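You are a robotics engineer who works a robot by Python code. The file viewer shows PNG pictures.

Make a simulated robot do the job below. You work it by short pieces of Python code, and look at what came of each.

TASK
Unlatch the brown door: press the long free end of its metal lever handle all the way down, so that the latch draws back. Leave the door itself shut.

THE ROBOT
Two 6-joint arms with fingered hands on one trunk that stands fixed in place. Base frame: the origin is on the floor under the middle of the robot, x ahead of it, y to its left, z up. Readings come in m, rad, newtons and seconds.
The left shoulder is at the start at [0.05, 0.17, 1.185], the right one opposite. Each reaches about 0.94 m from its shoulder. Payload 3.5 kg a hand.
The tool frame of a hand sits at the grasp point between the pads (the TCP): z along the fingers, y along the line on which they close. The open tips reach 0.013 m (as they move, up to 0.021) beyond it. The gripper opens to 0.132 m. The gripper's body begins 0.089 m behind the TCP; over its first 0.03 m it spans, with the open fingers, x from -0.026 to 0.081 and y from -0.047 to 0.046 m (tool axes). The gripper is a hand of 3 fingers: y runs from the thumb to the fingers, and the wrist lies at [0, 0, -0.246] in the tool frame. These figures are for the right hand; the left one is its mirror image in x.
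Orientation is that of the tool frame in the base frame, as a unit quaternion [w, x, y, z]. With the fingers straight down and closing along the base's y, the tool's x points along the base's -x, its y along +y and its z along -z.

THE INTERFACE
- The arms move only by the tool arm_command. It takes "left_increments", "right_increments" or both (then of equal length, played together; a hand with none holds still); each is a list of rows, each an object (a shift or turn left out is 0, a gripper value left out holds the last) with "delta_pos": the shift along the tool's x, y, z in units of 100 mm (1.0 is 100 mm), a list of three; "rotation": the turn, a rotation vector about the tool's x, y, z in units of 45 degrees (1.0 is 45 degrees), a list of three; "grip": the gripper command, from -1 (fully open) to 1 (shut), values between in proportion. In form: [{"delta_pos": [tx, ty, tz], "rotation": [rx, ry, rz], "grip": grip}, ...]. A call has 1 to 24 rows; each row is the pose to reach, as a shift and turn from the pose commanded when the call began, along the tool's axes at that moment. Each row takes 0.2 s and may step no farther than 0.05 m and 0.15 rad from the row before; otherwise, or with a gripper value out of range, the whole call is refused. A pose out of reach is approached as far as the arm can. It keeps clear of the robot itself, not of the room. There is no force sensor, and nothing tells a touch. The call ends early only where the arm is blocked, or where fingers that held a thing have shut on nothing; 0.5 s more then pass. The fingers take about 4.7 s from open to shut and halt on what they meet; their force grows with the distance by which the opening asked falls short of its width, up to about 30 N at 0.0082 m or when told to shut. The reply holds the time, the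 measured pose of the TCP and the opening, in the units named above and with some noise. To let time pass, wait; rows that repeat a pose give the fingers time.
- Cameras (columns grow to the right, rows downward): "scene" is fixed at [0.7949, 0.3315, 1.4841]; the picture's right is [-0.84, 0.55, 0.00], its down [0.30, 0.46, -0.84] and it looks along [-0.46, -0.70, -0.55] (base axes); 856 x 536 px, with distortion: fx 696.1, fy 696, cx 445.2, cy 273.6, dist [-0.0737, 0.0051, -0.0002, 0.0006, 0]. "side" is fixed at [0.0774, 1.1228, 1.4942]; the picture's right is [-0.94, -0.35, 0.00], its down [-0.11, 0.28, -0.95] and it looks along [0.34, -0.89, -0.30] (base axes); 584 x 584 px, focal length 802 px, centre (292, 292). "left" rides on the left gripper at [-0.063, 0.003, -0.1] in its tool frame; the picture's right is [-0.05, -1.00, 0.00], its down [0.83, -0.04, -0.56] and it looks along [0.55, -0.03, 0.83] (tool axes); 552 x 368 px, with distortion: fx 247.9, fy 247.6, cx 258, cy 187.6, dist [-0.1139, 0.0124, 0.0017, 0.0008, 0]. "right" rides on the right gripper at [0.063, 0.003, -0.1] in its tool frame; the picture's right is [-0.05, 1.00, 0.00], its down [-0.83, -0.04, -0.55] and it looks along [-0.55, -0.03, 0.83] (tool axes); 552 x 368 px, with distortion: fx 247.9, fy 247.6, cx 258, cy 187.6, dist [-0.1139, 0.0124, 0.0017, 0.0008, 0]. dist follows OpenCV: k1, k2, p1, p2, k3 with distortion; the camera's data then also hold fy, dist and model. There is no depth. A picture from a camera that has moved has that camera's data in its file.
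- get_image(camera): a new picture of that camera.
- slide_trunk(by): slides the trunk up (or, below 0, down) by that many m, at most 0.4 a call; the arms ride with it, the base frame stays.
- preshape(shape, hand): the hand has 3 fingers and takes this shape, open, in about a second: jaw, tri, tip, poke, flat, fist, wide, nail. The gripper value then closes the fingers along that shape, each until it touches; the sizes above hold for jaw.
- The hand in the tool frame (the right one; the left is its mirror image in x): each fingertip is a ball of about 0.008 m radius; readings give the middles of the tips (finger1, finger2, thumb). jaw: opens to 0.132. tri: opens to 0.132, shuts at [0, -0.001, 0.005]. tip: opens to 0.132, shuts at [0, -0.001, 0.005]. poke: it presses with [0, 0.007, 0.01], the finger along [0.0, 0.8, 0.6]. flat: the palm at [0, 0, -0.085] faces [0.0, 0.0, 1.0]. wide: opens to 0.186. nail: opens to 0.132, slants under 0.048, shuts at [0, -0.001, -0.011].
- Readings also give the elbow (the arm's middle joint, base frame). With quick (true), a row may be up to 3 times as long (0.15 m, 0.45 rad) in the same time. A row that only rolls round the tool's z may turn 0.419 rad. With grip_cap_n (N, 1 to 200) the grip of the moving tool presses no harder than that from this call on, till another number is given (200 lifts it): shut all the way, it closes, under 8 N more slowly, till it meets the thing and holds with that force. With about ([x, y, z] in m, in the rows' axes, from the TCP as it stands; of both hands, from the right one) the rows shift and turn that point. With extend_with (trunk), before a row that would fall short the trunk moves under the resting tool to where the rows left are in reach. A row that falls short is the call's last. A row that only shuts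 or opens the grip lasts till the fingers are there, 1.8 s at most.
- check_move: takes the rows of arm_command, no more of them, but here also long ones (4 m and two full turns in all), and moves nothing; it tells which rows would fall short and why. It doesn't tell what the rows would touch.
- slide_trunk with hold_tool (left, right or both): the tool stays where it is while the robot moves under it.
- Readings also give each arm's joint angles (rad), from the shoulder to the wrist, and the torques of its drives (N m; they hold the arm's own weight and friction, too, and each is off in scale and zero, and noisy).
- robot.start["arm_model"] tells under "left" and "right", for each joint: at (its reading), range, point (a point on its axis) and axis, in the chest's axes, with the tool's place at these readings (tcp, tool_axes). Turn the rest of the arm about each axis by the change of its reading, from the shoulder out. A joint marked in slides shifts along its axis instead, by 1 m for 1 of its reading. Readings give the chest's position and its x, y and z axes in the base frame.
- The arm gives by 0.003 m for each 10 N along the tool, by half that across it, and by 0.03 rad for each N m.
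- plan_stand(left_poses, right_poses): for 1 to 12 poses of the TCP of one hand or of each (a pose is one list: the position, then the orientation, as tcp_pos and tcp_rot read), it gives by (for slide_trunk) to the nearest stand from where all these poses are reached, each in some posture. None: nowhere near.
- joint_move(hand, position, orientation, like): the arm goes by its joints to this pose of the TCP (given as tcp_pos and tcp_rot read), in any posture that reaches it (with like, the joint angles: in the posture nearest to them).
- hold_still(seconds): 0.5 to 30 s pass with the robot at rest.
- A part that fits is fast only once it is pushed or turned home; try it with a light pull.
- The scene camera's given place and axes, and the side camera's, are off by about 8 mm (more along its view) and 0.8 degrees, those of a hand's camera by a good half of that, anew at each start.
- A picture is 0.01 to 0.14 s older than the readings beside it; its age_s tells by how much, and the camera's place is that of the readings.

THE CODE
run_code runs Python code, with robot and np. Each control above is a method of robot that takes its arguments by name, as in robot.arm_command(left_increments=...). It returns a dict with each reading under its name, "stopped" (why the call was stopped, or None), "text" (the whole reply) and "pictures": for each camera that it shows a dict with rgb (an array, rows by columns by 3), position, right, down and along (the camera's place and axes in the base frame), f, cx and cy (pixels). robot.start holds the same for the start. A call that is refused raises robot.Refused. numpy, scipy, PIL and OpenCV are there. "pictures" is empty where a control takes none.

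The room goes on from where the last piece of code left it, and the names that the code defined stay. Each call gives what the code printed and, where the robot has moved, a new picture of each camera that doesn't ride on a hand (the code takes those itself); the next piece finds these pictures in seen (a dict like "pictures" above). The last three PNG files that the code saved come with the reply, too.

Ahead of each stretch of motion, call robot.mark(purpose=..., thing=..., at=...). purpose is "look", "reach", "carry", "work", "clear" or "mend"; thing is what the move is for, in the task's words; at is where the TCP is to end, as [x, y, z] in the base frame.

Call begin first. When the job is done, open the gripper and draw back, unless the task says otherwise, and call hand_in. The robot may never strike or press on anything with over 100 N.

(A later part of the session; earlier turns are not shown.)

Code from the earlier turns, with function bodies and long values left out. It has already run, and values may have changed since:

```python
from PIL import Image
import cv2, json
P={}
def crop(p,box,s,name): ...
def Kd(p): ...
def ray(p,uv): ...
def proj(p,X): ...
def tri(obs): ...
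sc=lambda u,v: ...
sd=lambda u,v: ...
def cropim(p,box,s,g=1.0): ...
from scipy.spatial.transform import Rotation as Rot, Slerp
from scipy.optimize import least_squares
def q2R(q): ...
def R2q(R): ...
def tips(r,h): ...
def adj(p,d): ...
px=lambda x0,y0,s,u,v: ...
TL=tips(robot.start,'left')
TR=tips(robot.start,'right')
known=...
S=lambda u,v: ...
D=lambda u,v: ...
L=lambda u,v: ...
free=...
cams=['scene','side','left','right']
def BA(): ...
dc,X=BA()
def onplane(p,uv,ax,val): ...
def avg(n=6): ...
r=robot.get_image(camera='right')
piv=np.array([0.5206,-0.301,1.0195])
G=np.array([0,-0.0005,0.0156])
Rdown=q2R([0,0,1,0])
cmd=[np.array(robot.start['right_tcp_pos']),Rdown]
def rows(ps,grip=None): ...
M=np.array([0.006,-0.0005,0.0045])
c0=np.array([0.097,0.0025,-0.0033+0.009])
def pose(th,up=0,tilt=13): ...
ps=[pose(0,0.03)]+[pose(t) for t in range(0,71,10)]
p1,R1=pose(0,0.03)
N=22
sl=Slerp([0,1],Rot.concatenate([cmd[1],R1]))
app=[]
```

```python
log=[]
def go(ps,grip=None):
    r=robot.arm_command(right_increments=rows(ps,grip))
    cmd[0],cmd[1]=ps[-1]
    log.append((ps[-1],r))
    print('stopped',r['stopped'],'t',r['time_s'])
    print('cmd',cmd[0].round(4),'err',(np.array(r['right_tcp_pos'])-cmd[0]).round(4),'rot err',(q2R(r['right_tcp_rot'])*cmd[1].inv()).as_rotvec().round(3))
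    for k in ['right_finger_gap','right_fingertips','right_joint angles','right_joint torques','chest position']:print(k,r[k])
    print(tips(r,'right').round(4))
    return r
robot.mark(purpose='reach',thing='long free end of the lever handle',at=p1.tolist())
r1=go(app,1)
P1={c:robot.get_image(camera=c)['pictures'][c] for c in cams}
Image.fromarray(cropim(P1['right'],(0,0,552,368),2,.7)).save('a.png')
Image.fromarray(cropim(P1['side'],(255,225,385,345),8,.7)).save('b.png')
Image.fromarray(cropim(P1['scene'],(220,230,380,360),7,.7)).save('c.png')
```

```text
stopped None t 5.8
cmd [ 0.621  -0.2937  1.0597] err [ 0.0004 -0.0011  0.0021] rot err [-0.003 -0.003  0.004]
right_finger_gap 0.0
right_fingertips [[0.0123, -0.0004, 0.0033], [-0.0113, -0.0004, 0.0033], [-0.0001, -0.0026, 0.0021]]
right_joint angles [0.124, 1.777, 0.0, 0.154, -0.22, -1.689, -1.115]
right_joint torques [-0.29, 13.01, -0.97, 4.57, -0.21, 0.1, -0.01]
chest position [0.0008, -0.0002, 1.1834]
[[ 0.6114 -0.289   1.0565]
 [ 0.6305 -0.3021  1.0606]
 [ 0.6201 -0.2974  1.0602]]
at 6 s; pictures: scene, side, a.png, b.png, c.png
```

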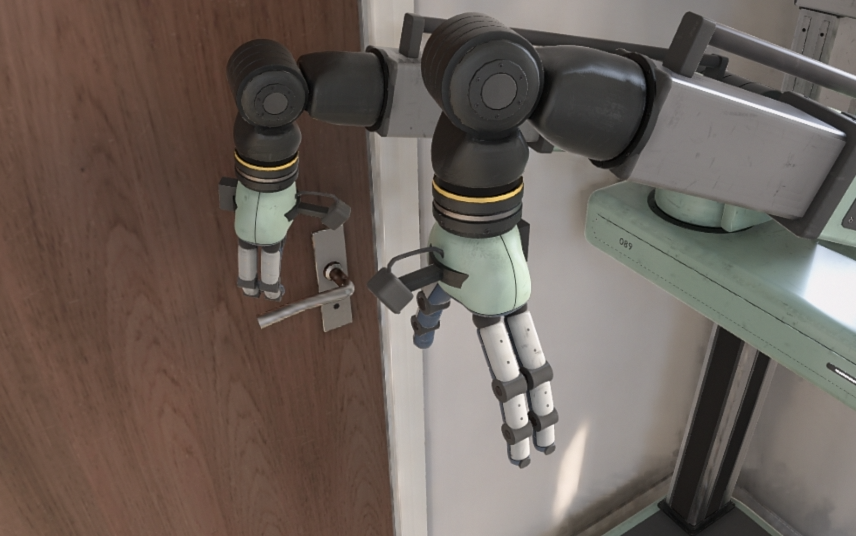

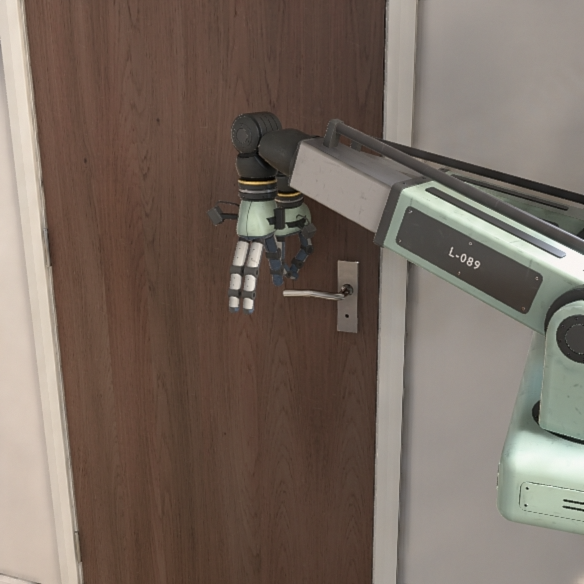

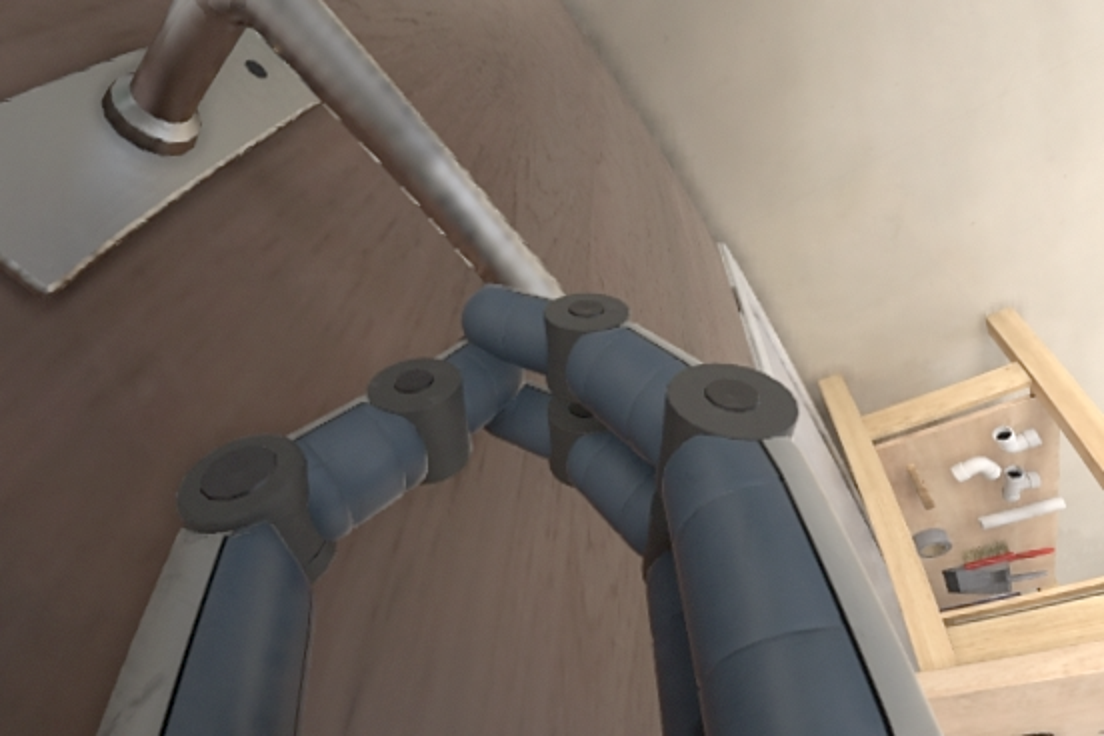

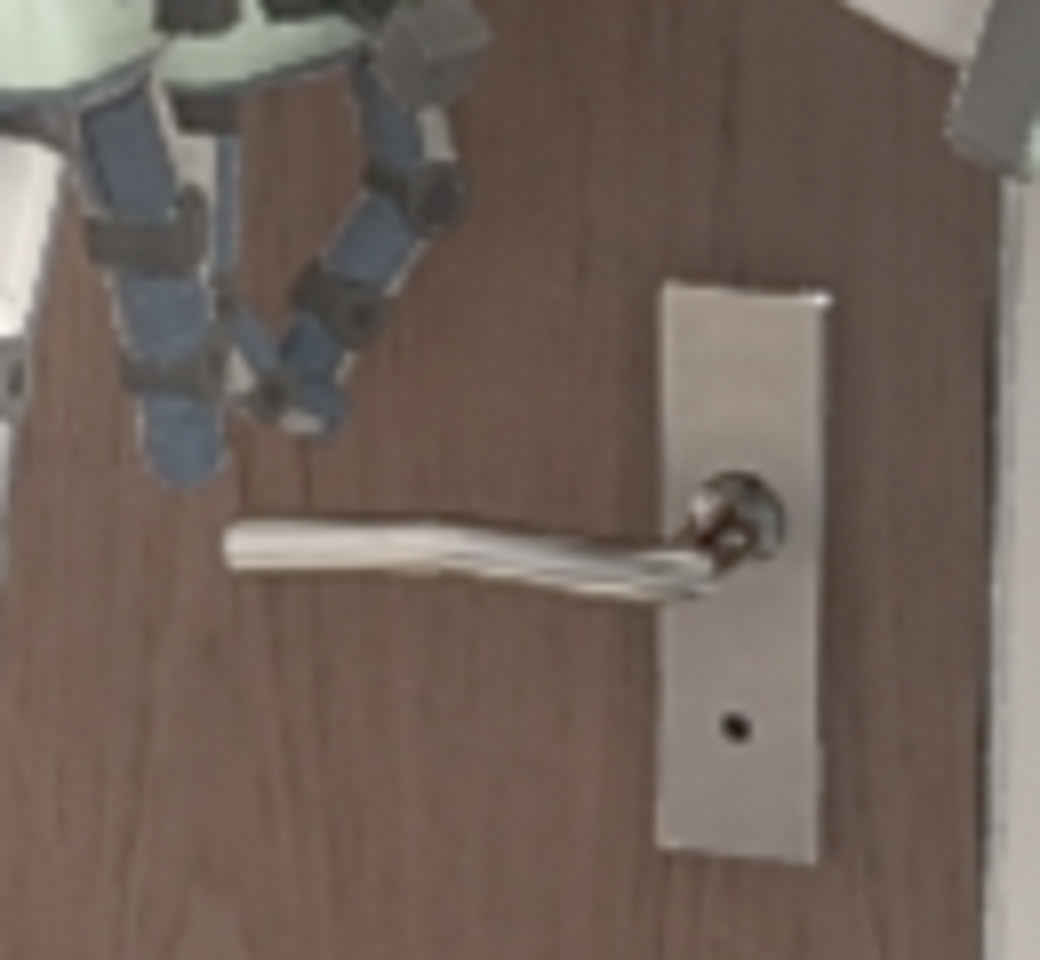

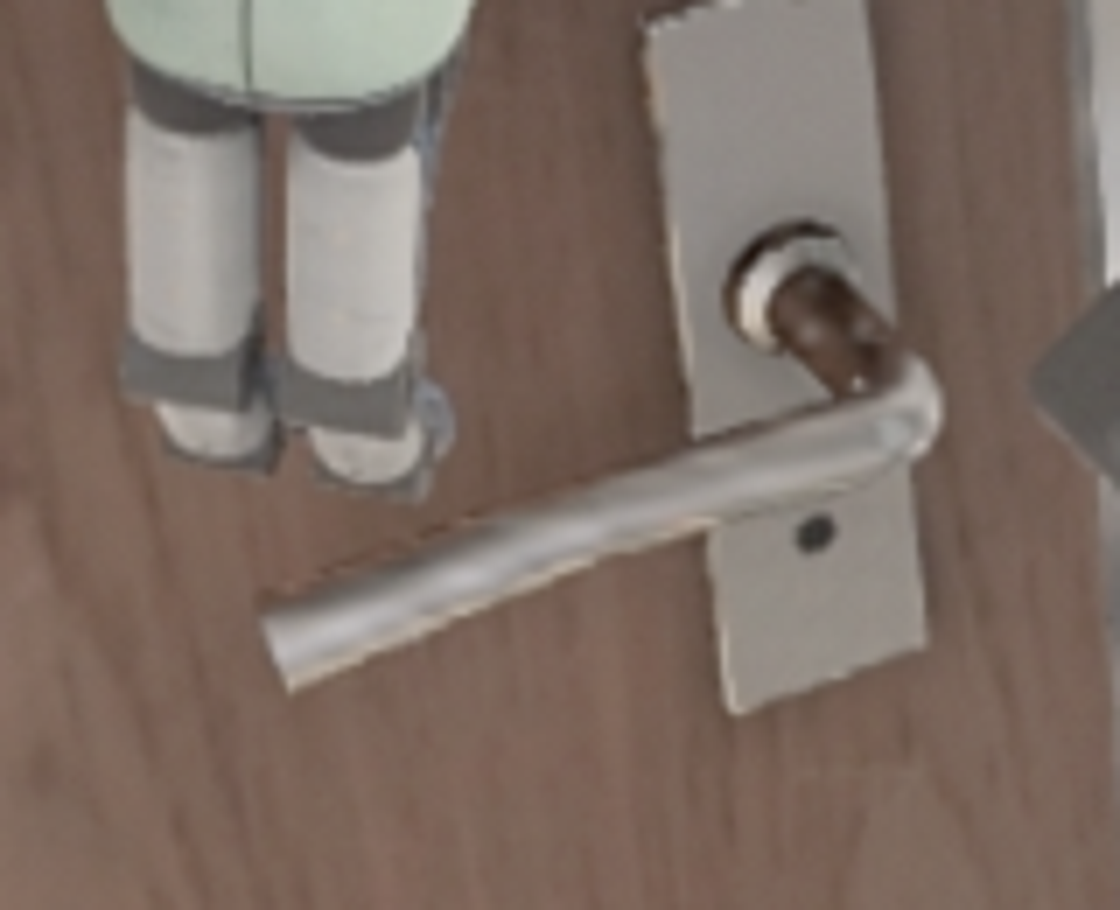

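```python
H=lambda u,v:('right',P1['right'],px(0,0,2,u,v))
free['key'].append(H(256,69)); free['rose'].append(H(152,110))
free['tl']=[H(47,291),D(546,122),('scene',P1['scene'],px(220,230,7,648,25))]
free['tip'].append(('scene',P1['scene'],px(220,230,7,276,652)))
T1=tips(r1,'right')
known+=[('right',P1['right'],T1[0],px(0,0,2,497,319)),('side',P1['side'],T1[0],px(255,225,8,314,402)),('scene',P1['scene'],T1[0],px(220,230,7,410,422))]
dc,X=BA()
pr=adj(P1['right'],dc['right'])
for uv,z in [((347,80),1.0195),((440,185),1.0195),((505,265),1.017)]:
    print(onplane(pr,px(0,0,2,*uv),2,z).round(4))
Rm=q2R(r1['right_tcp_rot']);pm=np.array(r1['right_tcp_pos'])
def intool(uv,x):
    o,v=ray(pr,px(0,0,2,*uv));o=Rm.inv().apply(o-pm);v=Rm.inv().apply(v);return o+v*(x-o[0])/v[0]
for n,uv,x in [('dip',(586,310),.0225),('dip l',(545,312),.0225),('dip r',(628,312),.0225),('pip',(731,395),.024),('tdip',(414,381),.0105),('tpip',(238,474),.012)]:
    t=intool(uv,x);t2=t.copy();t2[0]=.012 if n[0]!='t' else 0
    print(n,t.round(4),(pm+Rm.apply(t2)).round(4))
```

```text
rms 0.5749764390151995
scene [ 0.0024  0.0008 -0.013  -0.0019 -0.0037  0.0009]
side [-0.0039  0.0002  0.0022  0.002  -0.0027  0.0095]
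left [-0.0026 -0.0028  0.0066 -0.0001  0.0042  0.0032]
right [ 0.0036 -0.0041  0.0052  0.0008  0.005   0.0037]
key [ 0.5211 -0.3467  0.9645] [0.0009 0.0018 0.0018]
tr [ 0.4995 -0.3492  1.0781] [0.0011 0.0026 0.0017]
bl [ 0.5412 -0.3468  0.9307] [0.001  0.0025 0.002 ]
br [ 0.5    -0.3482  0.9297] [0.0011 0.0025 0.0021]
rose [ 0.5209 -0.3443  1.0209] [0.0009 0.0019 0.0017]
elb [ 0.5211 -0.3024  1.0182] [0.0009 0.0022 0.0017]
tip [ 0.6368 -0.2965  1.0173] [0.0007 0.0017 0.0015]
tl [ 0.5407 -0.348   1.0788] [0.0008 0.0026 0.0015]
[ 0.5536 -0.2955  1.0195]
[ 0.5867 -0.2959  1.0195]
[ 0.6163 -0.2986  1.017 ]
dip [ 0.0225  0.0171 -0.0137] [ 0.6208 -0.2713  1.0704]
dip l [ 0.0225  0.0097 -0.0137] [ 0.6165 -0.2772  1.0715]
dip r [ 0.0225  0.0245 -0.0153] [ 0.625  -0.2651  1.0708]
pip [ 0.024   0.0324 -0.0434] [ 0.6281 -0.2523  1.0968]
tdip [ 0.0105 -0.0158 -0.016 ] [ 0.6113 -0.3038  1.0798]
tpip [ 0.012  -0.0392 -0.0416] [ 0.5964 -0.3167  1.1083]
at 6 s; pictures: none, as the robot has not moved
```

```python
cmd[0]=cmd[0]+np.array([0.0005,-0.001,0.0013])
piv=np.array([0.521,-0.298,1.0205]); M=np.array([0.0122,-0.0004,0.0033])
def pose(th,up=0,tilt=13,dy=0.0015):
    R=Rot.from_euler('y',-3+0.48*th,degrees=True)*Rot.from_euler('x',-tilt,degrees=True)*Rot.from_euler('z',-35,degrees=True)*Rdown
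    c=piv+Rot.from_euler('y',th,degrees=True).apply([0.100-0.008*0.52*np.radians(th),dy,-0.0025+0.014+up])
    return c-R.apply(M),R
pc,Rc=pose(0)
ps=[]
for s,sxy in [(0.1,.25),(0.35,.7),(0.68,.95),(1,1)]:
    ps.append((cmd[0]+(pc-cmd[0])*np.array([sxy,sxy,s]),Rc))
ps+=[pose(t) for t in [4,8,12,16,20,23.5,26.5,28]]
robot.mark(purpose='work',thing='long free end of the lever handle',at=ps[-1][0].tolist())
r2=go(ps)
def look():
    Q={c:robot.get_image(camera=c)['pictures'][c] for c in cams}
    Image.fromarray(cropim(Q['right'],(0,0,552,368),2,.7)).save('a.png')
    Image.fromarray(cropim(Q['side'],(270,255,400,365),8,.7)).save('b.png')
    Image.fromarray(cropim(Q['scene'],(240,245,400,375),7,.7)).save('c.png')
    return Q
P2=look()
```

```text
stopped None t 8.7
cmd [ 0.6238 -0.3023  0.9874] err [ 0.0008 -0.0003  0.0016] rot err [ 0.006 -0.    -0.001]
right_finger_gap 0.0
right_fingertips [[0.0117, 0.0021, 0.0036], [-0.0119, 0.0024, 0.0053], [0.0003, -0.0059, 0.0032]]
right_joint angles [0.124, 1.637, 0.0, 0.204, -0.25, -1.782, -1.14]
right_joint torques [1.75, 11.89, -0.96, -0.05, -0.49, -0.25, -0.06]
chest position [0.0009, -0.0, 1.1834]
[[ 0.6154 -0.2952  0.9852]
 [ 0.6348 -0.3085  0.983 ]
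 [ 0.6207 -0.3079  0.9876]]
at 9 s; pictures: scene, side, a.png, b.png, c.png
```

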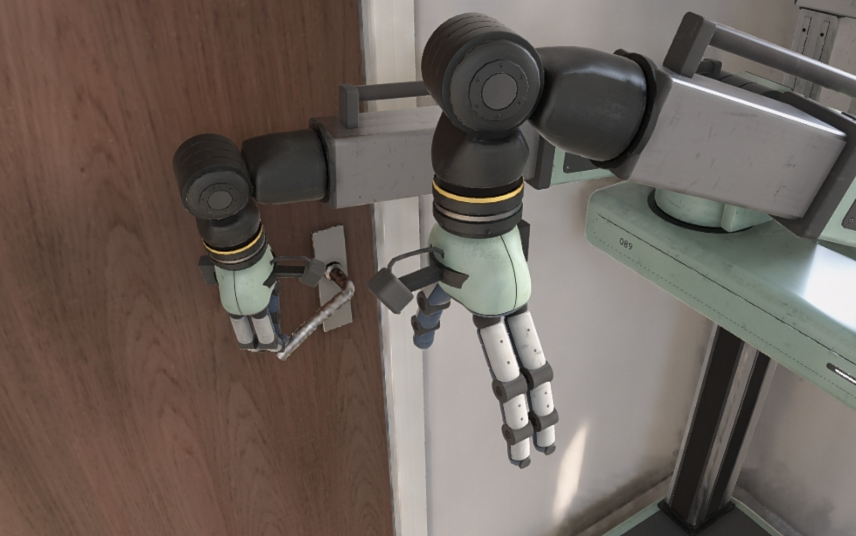

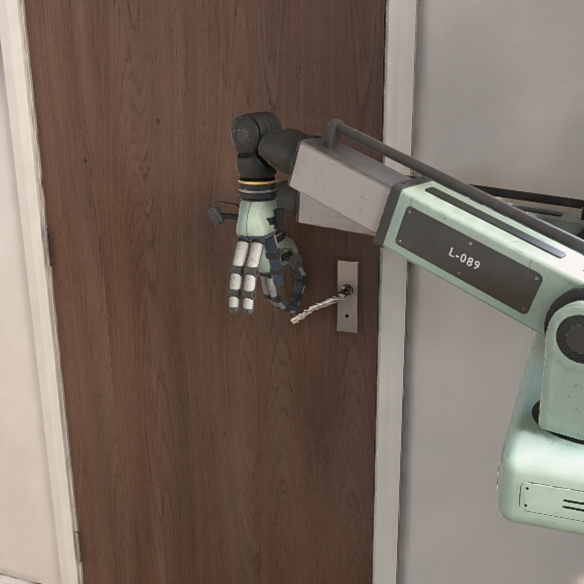

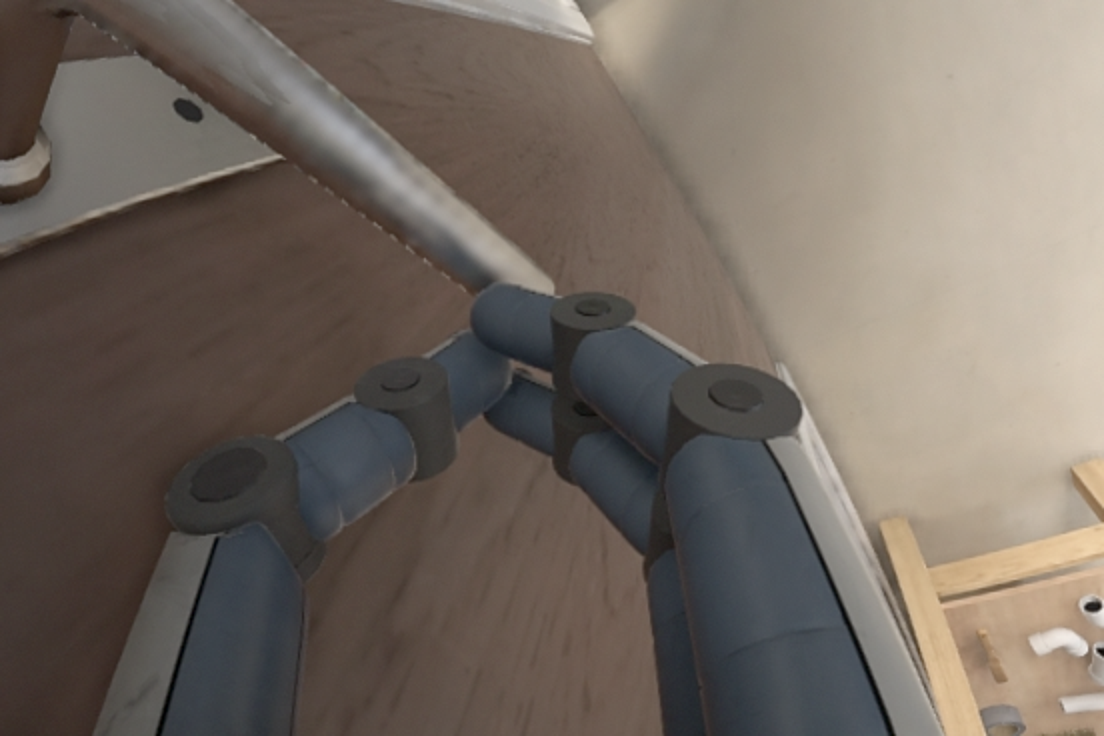

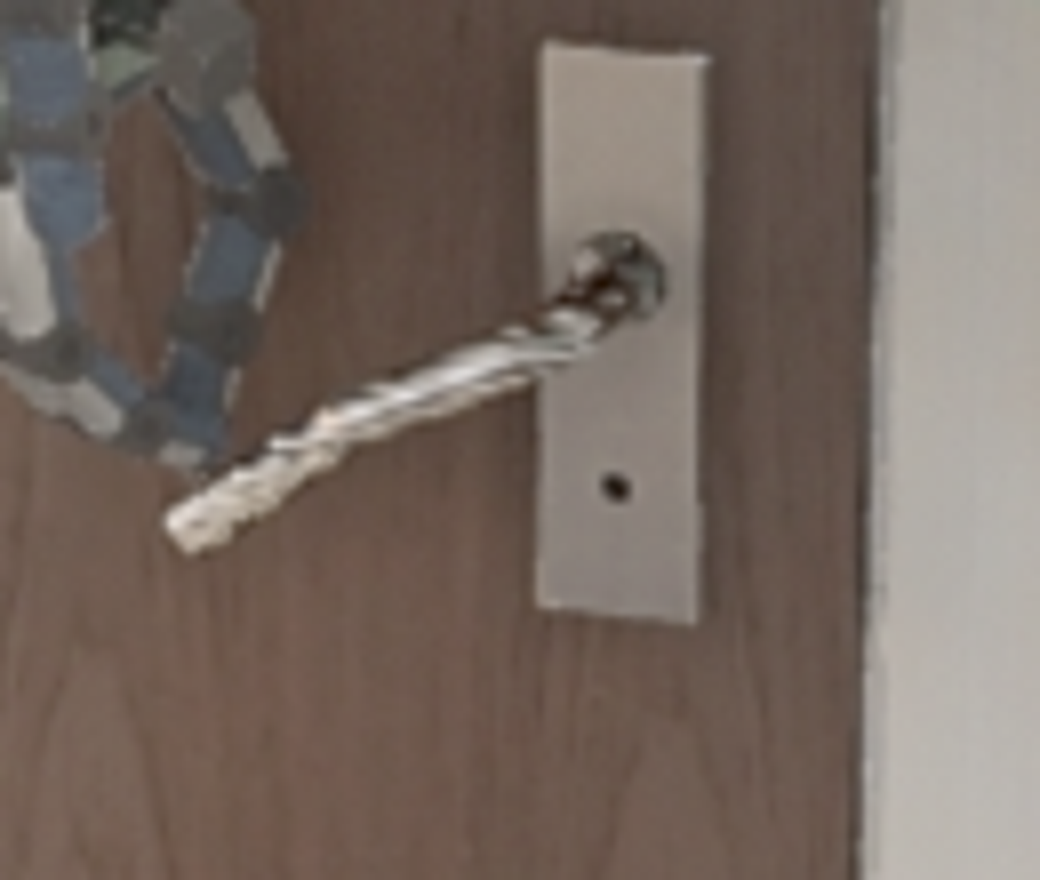

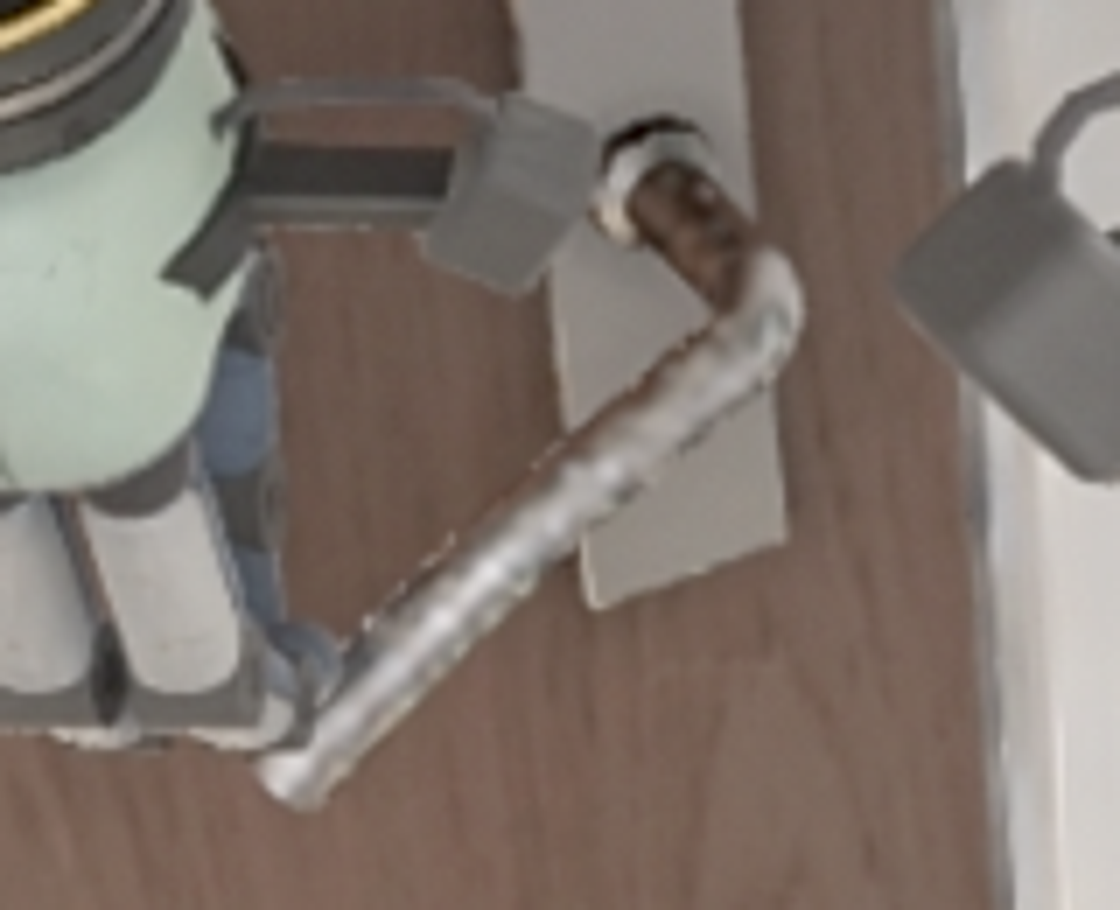

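```python
def lever_angle(Q):
    p=adj(Q['side'],dc['side']);g=np.asarray(p['rgb']).astype(np.float32).mean(2)
    ths=np.arange(-8,85,.25);sc_=[]
    rr=np.linspace(0.065,0.112,20);zz=-(rr-0.062)*0.07
    for t in ths:
        pts=np.vstack([piv+Rot.from_euler('y',t,degrees=True).apply(np.c_[rr,0*rr,zz+o]) for o in np.linspace(-.006,.006,7)])
        uv=proj(p,pts).astype(np.float32)
        sc_.append(cv2.remap(g,uv[None,:,0],uv[None,:,1],cv2.INTER_LINEAR).mean())
    return ths[int(np.argmax(sc_))]
print(lever_angle(P),lever_angle(P1),lever_angle(P2))
ps=[pose(t) for t in [30.5,33.5,36.5,38]]
robot.mark(purpose='work',thing='long free end of the lever handle',at=ps[-1][0].tolist())
r3=go(ps);P3=look();print(lever_angle(P3))
```

```text
0.5 0.75 30.25
stopped None t 10.0
cmd [ 0.6158 -0.3023  0.9716] err [0.0012 0.0015 0.0013] rot err [ 0.005 -0.001 -0.001]
right_finger_gap 0.0
right_fingertips [[0.0117, 0.0021, 0.0036], [-0.0123, 0.0014, 0.0035], [0.0003, -0.0059, 0.0032]]
right_joint angles [0.12, 1.604, 0.0, 0.215, -0.264, -1.831, -1.15]
right_joint torques [0.8, 12.14, 0.0, -4.02, -0.58, -1.06, 0.11]
chest position [0.0011, -0.0, 1.1834]
[[ 0.6075 -0.2934  0.9699]
 [ 0.627  -0.3073  0.968 ]
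 [ 0.613  -0.3061  0.9718]]
40.25
at 10 s; pictures: scene, side, a.png, b.png, c.png
```

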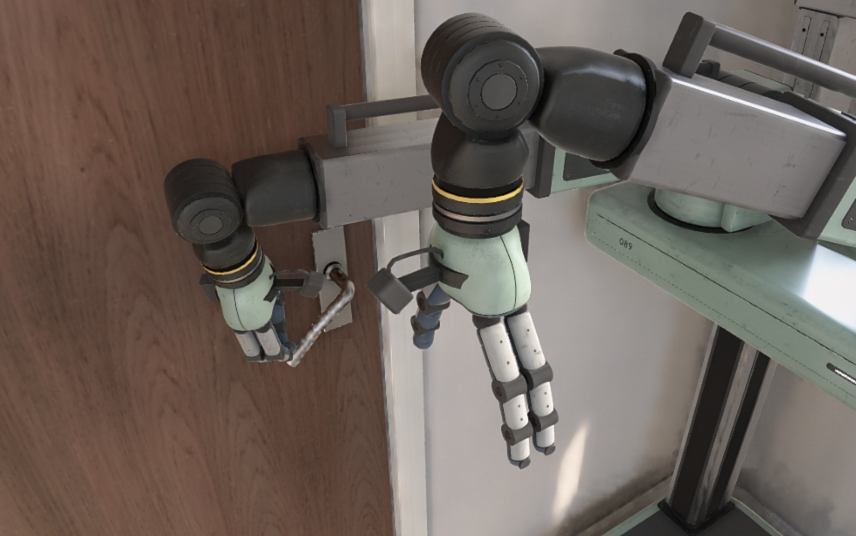

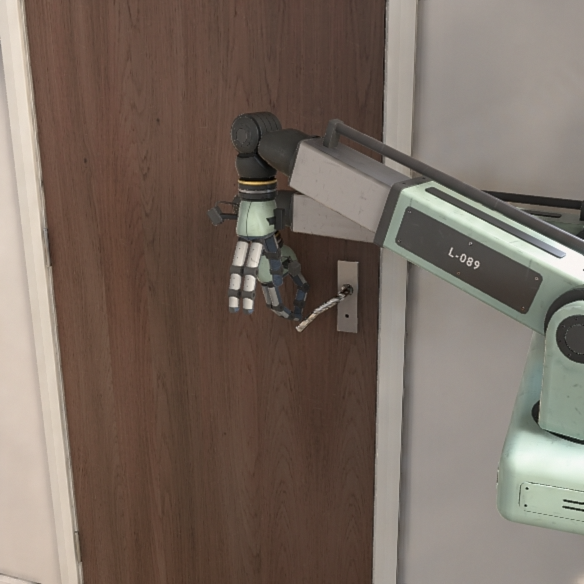

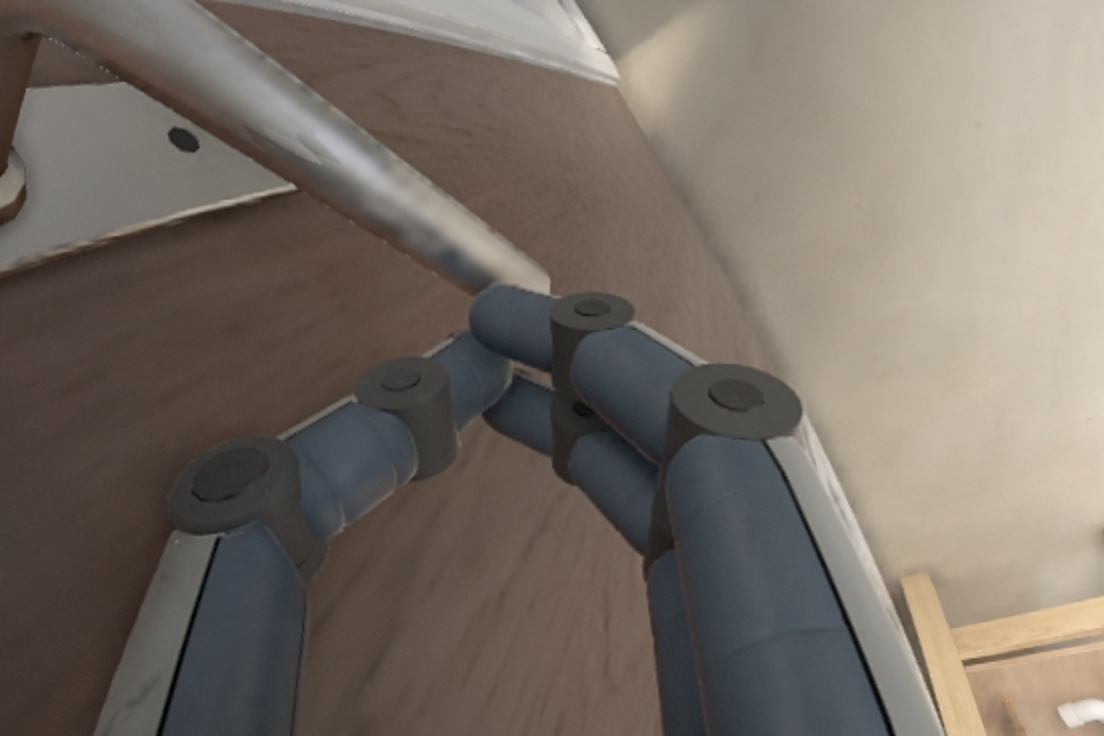

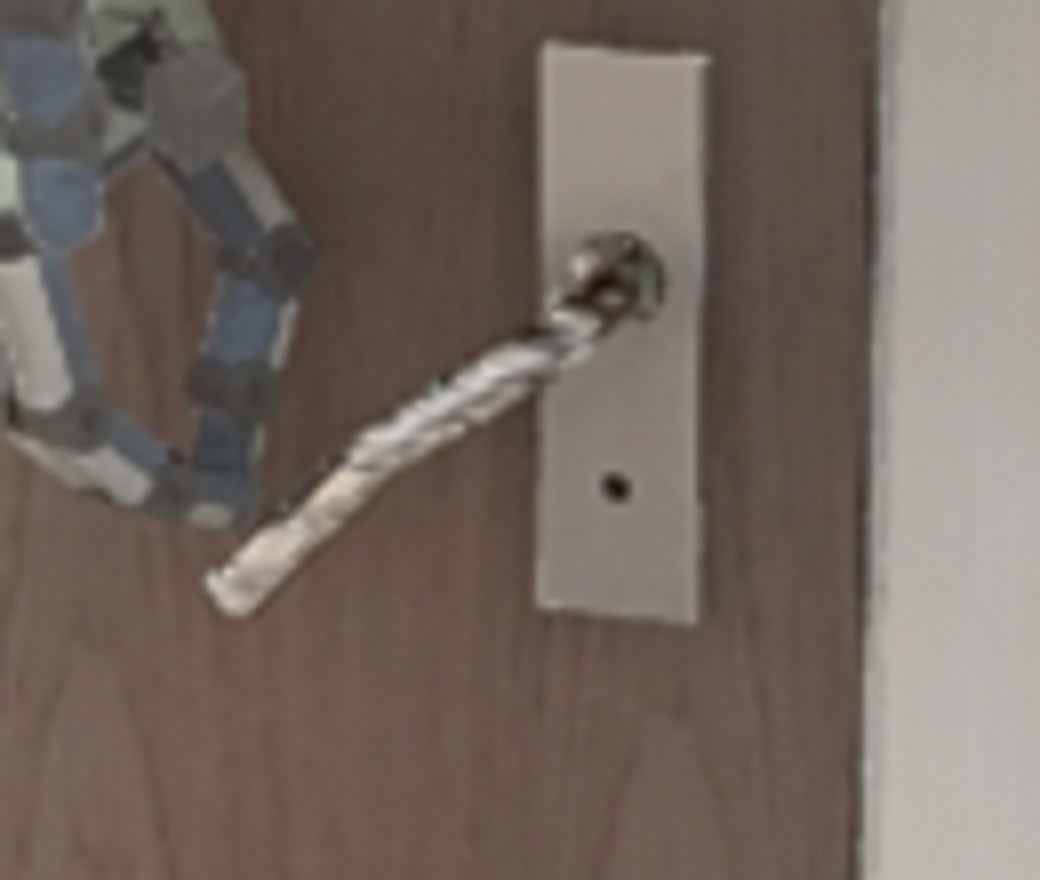

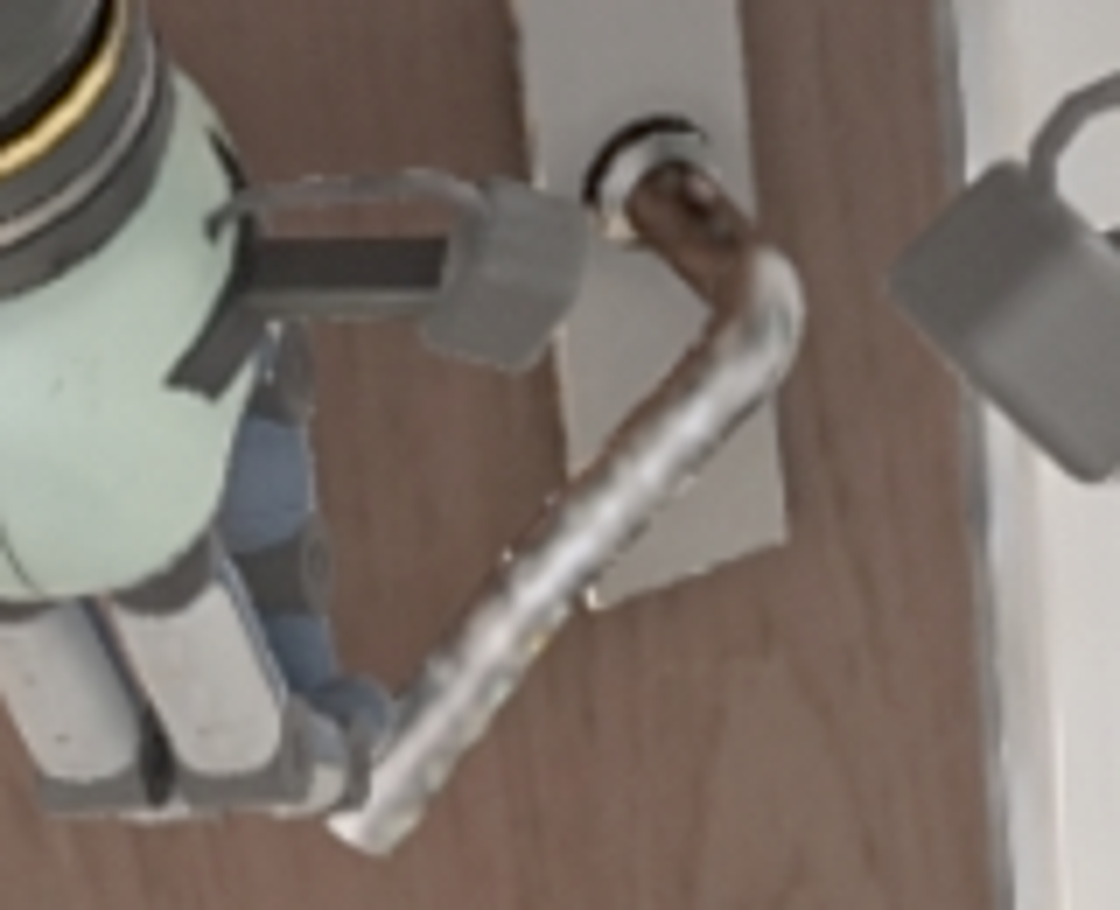

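```python
ps=[pose(t) for t in [40.5,43,45,46]]
robot.mark(purpose='work',thing='long free end of the lever handle',at=ps[-1][0].tolist())
r4=go(ps);P4=look();print(lever_angle(P4))
```

```text
stopped None t 11.4
cmd [ 0.6076 -0.3023  0.9601] err [0.0099 0.0025 0.0079] rot err [-0.    -0.007 -0.002]
right_finger_gap 0.0
right_fingertips [[0.0116, 0.0011, 0.0009], [-0.0123, 0.0014, 0.0035], [-0.0002, -0.0073, 0.002]]
right_joint angles [0.115, 1.588, 0.0, 0.227, -0.274, -1.876, -1.155]
right_joint torques [5.33, -1.35, -0.6, -22.79, -0.97, -3.93, -0.06]
chest position [0.0012, 0.0008, 1.1833]
[[ 0.6083 -0.2926  0.9684]
 [ 0.6271 -0.3064  0.9626]
 [ 0.6135 -0.3062  0.9687]]
40.0
at 11 s; pictures: scene, side, a.png, b.png, c.png
```

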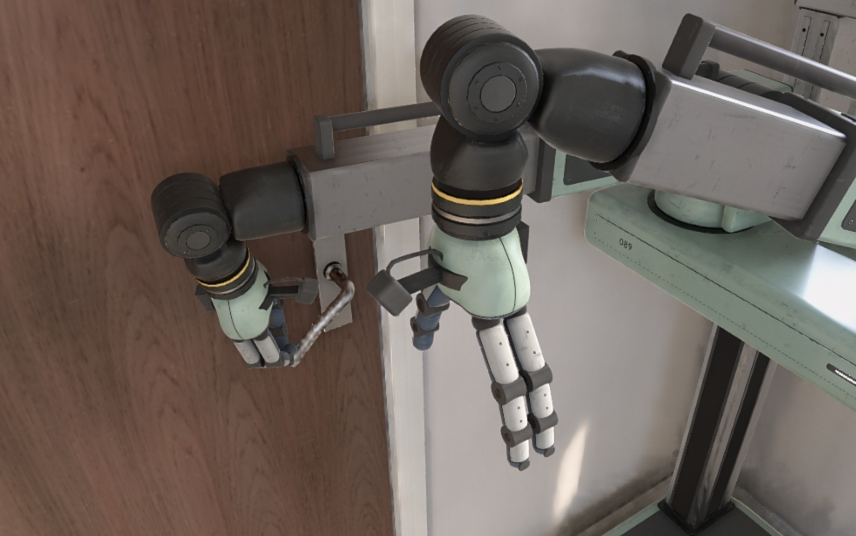

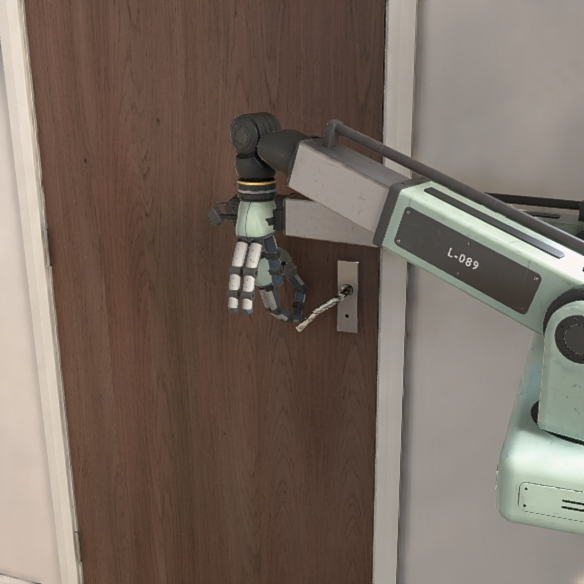

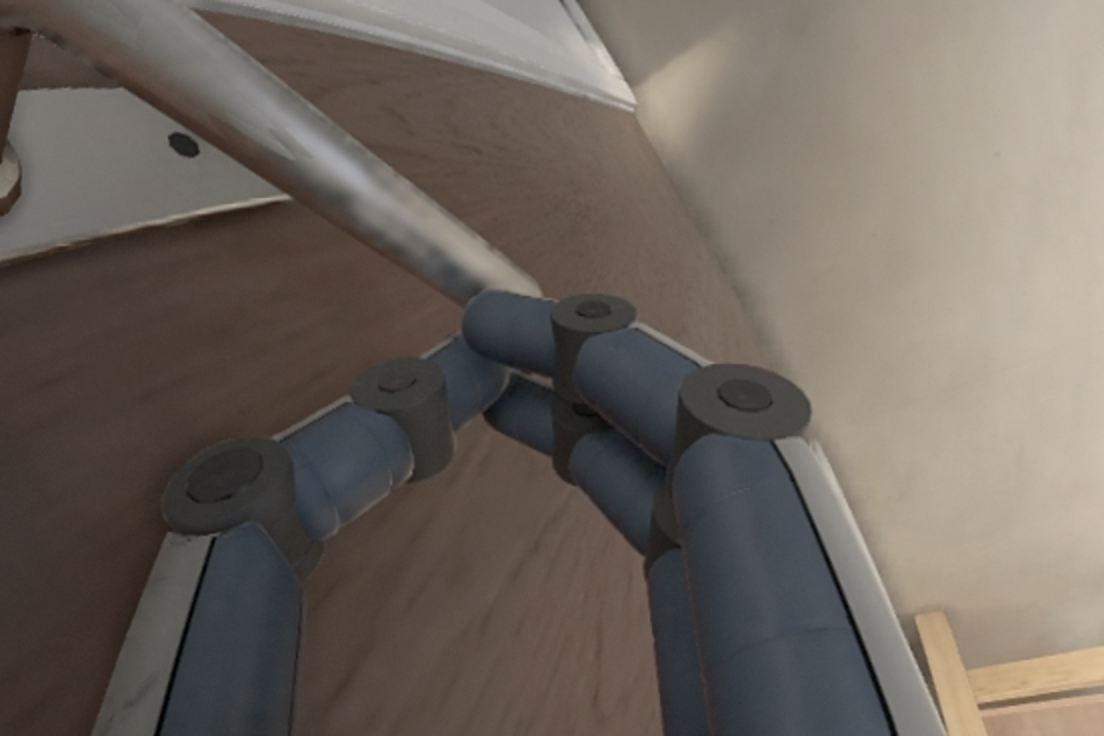

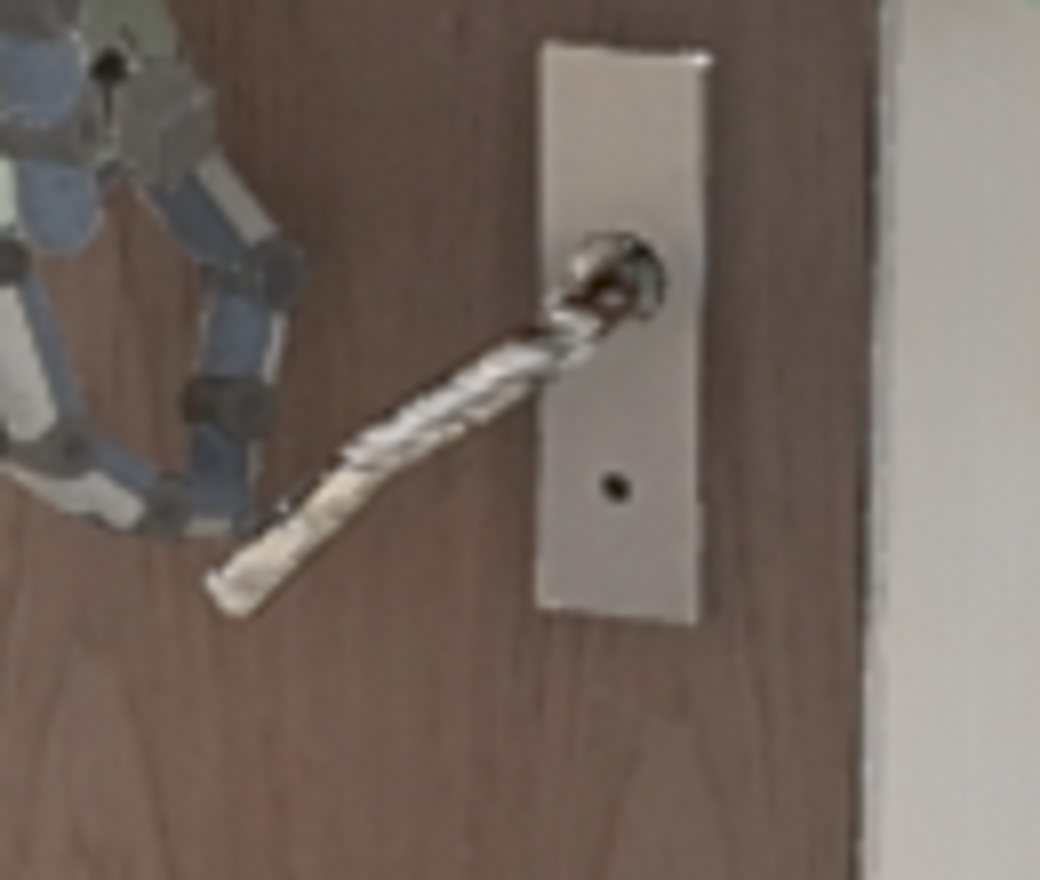

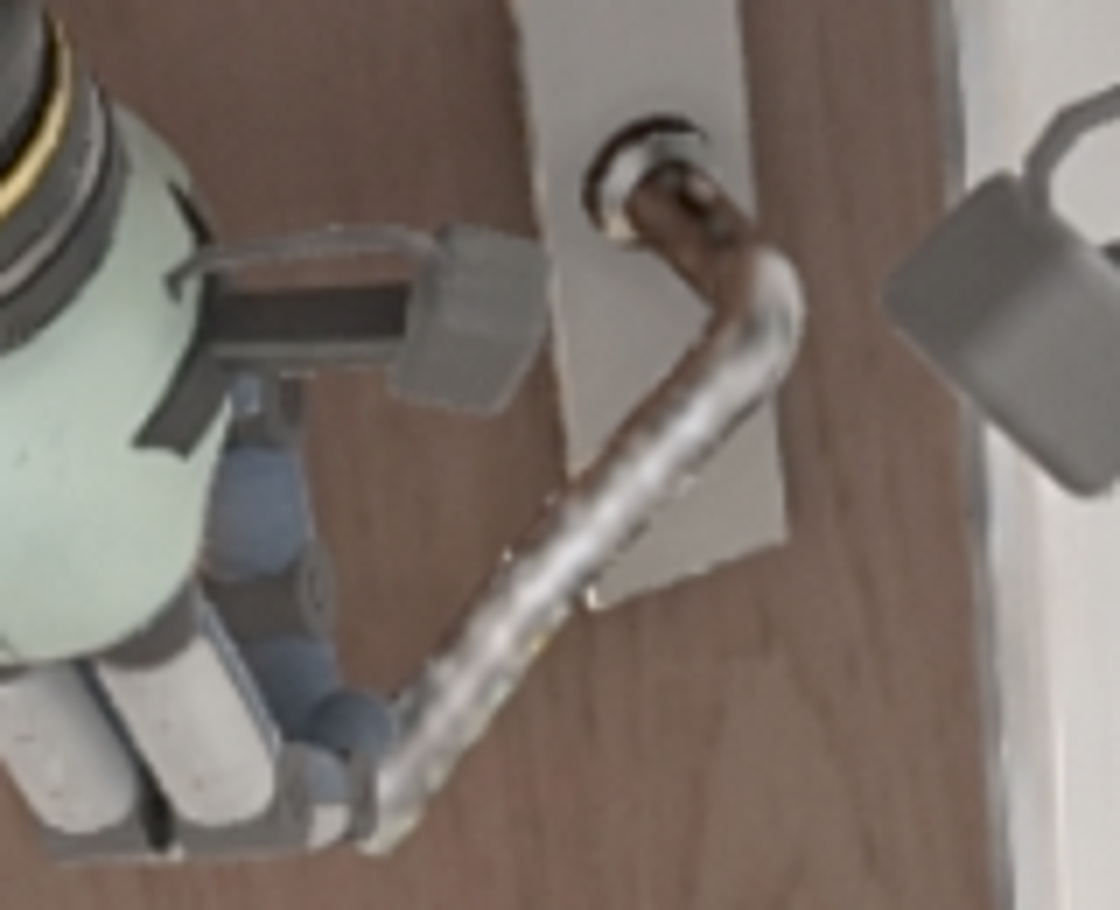

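```python
arc=[pose(t) for t in [43.5,40,36,31,25.5,20,14.5,9,3.5,-2]]
pa,Ra=arc[-1];pe=np.array([0.675,-0.20,1.095]);pb=pa+[0,0,0.05]
ret=[]
for i in range(1,15):
    t=i/14;s=1.3*t+0.4*t*t-0.7*t**3
    ret.append(((1-s)**2*pa+2*s*(1-s)*pb+s*s*pe,Ra))
rw=rows(arc+ret)
for d in rw[11:]: d['grip']=-1
t=robot.check_move(right_increments=rw)['text'];print(t)
if 'every row is in reach' in t:
    robot.mark(purpose='clear',thing='lever handle',at=pe.tolist())
    r5=robot.arm_command(right_increments=rw);cmd[0],cmd[1]=ret[-1];print(r5['text'])
```

```text
every row is in reach
right fingertips at the last pose, as now bent (base frame): [[0.666, -0.193, 1.092], [0.686, -0.206, 1.093], [0.671, -0.206, 1.094]]
time_s: 16.6
left_tcp_pos: [0.5574, 0.0091, 1.1186]
left_tcp_rot: [0.0, 0.0, 1.0, 0.0]
left_finger_gap: 0.1319
left_shape: jaw
left_fingertips: [[-0.0121, 0.0742, 0.0052], [0.0127, 0.0741, 0.005], [0.0, -0.075, 0.0046]]
left_joint angles: [-0.305, 1.899, 0.0, 0.143, 0.0, -1.899, 1.876]
left_joint torques: [-0.58, 12.47, -0.63, 8.51, -0.08, -0.05, 0.0]
left_elbow: [0.4687, 0.0397, 1.3344]
right_tcp_pos: [0.675, -0.1995, 1.095]
right_tcp_rot: [0.066, 0.302, 0.946, -0.099]
right_finger_gap: 0.1313
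right_shape: jaw
right_fingertips: [[0.0114, 0.0737, 0.0052], [-0.0123, 0.0734, 0.0046], [0.0, -0.075, 0.0046]]
right_joint angles: [-0.044, 1.813, 0.0, 0.206, -0.236, -1.751, -0.958]
right_joint torques: [-0.42, 14.65, -0.46, 5.56, -0.2, 0.08, 0.01]
right_elbow: [0.5623, -0.1473, 1.3094]
right joints allow a turn about the tool's z of: [3.84, -1.92]
trunk travel left (down, up): [-0.67, 0.04]
chest position: [-0.0005, 0.0003, 1.1838]
chest axes: [[1.0, 0.0, -0.0002], [0.0, 1.0, 0.0001], [0.0002, -0.0001, 1.0]]
at 17 s; pictures: scene, side
```

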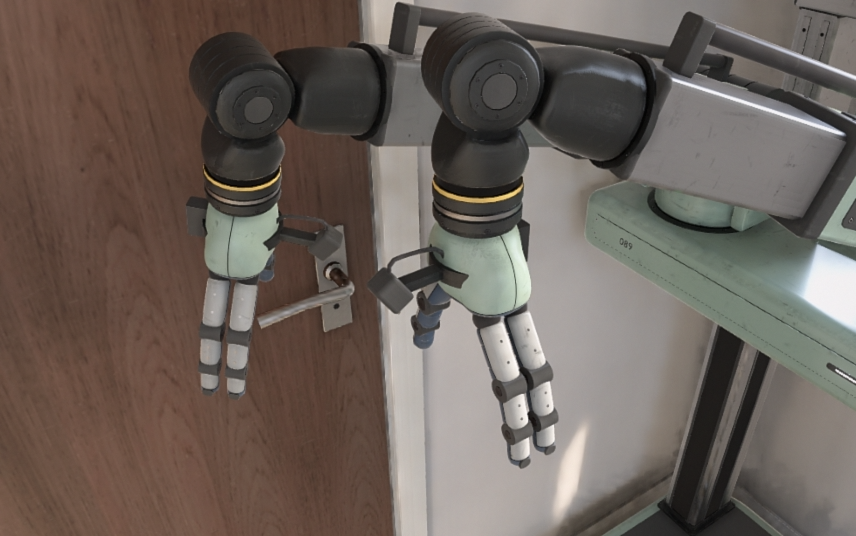

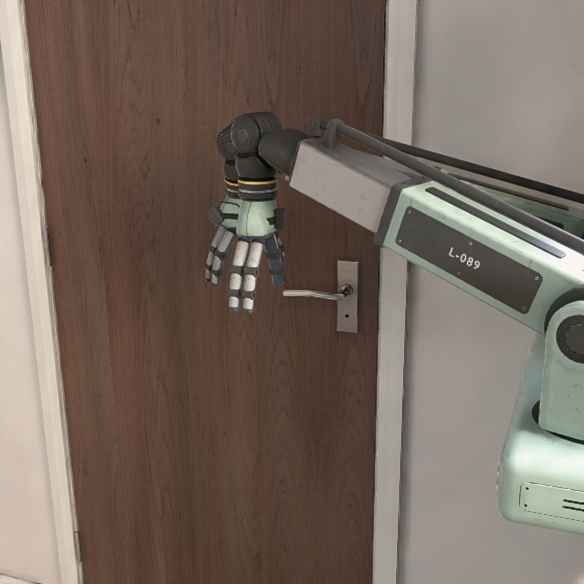

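```python
P5={c:robot.get_image(camera=c)['pictures'][c] for c in ['scene','side']}
print('lever',lever_angle(P5))
for c,(x0,y0,x1,y1) in dict(scene=(310,296,360,345),side=(325,255,372,340)).items():
    f=lambda Q:np.asarray(Q[c]['rgb']).astype(np.float32).mean(2)[y0:y1,x0:x1].copy()
    cc,W=cv2.findTransformECC(f(P),f(P5),np.eye(2,3,dtype=np.float32),cv2.MOTION_TRANSLATION)
    print(c,'plate shift px',W[:,2].round(2),round(cc,3))
```

```text
lever 0.5
scene plate shift px [-0.02  0.  ] 1.0
side plate shift px [-0.04  0.  ] 0.999
at 17 s; pictures: none, as the robot has not moved
```

Request:
hand_in()

```text
Handed in.
```

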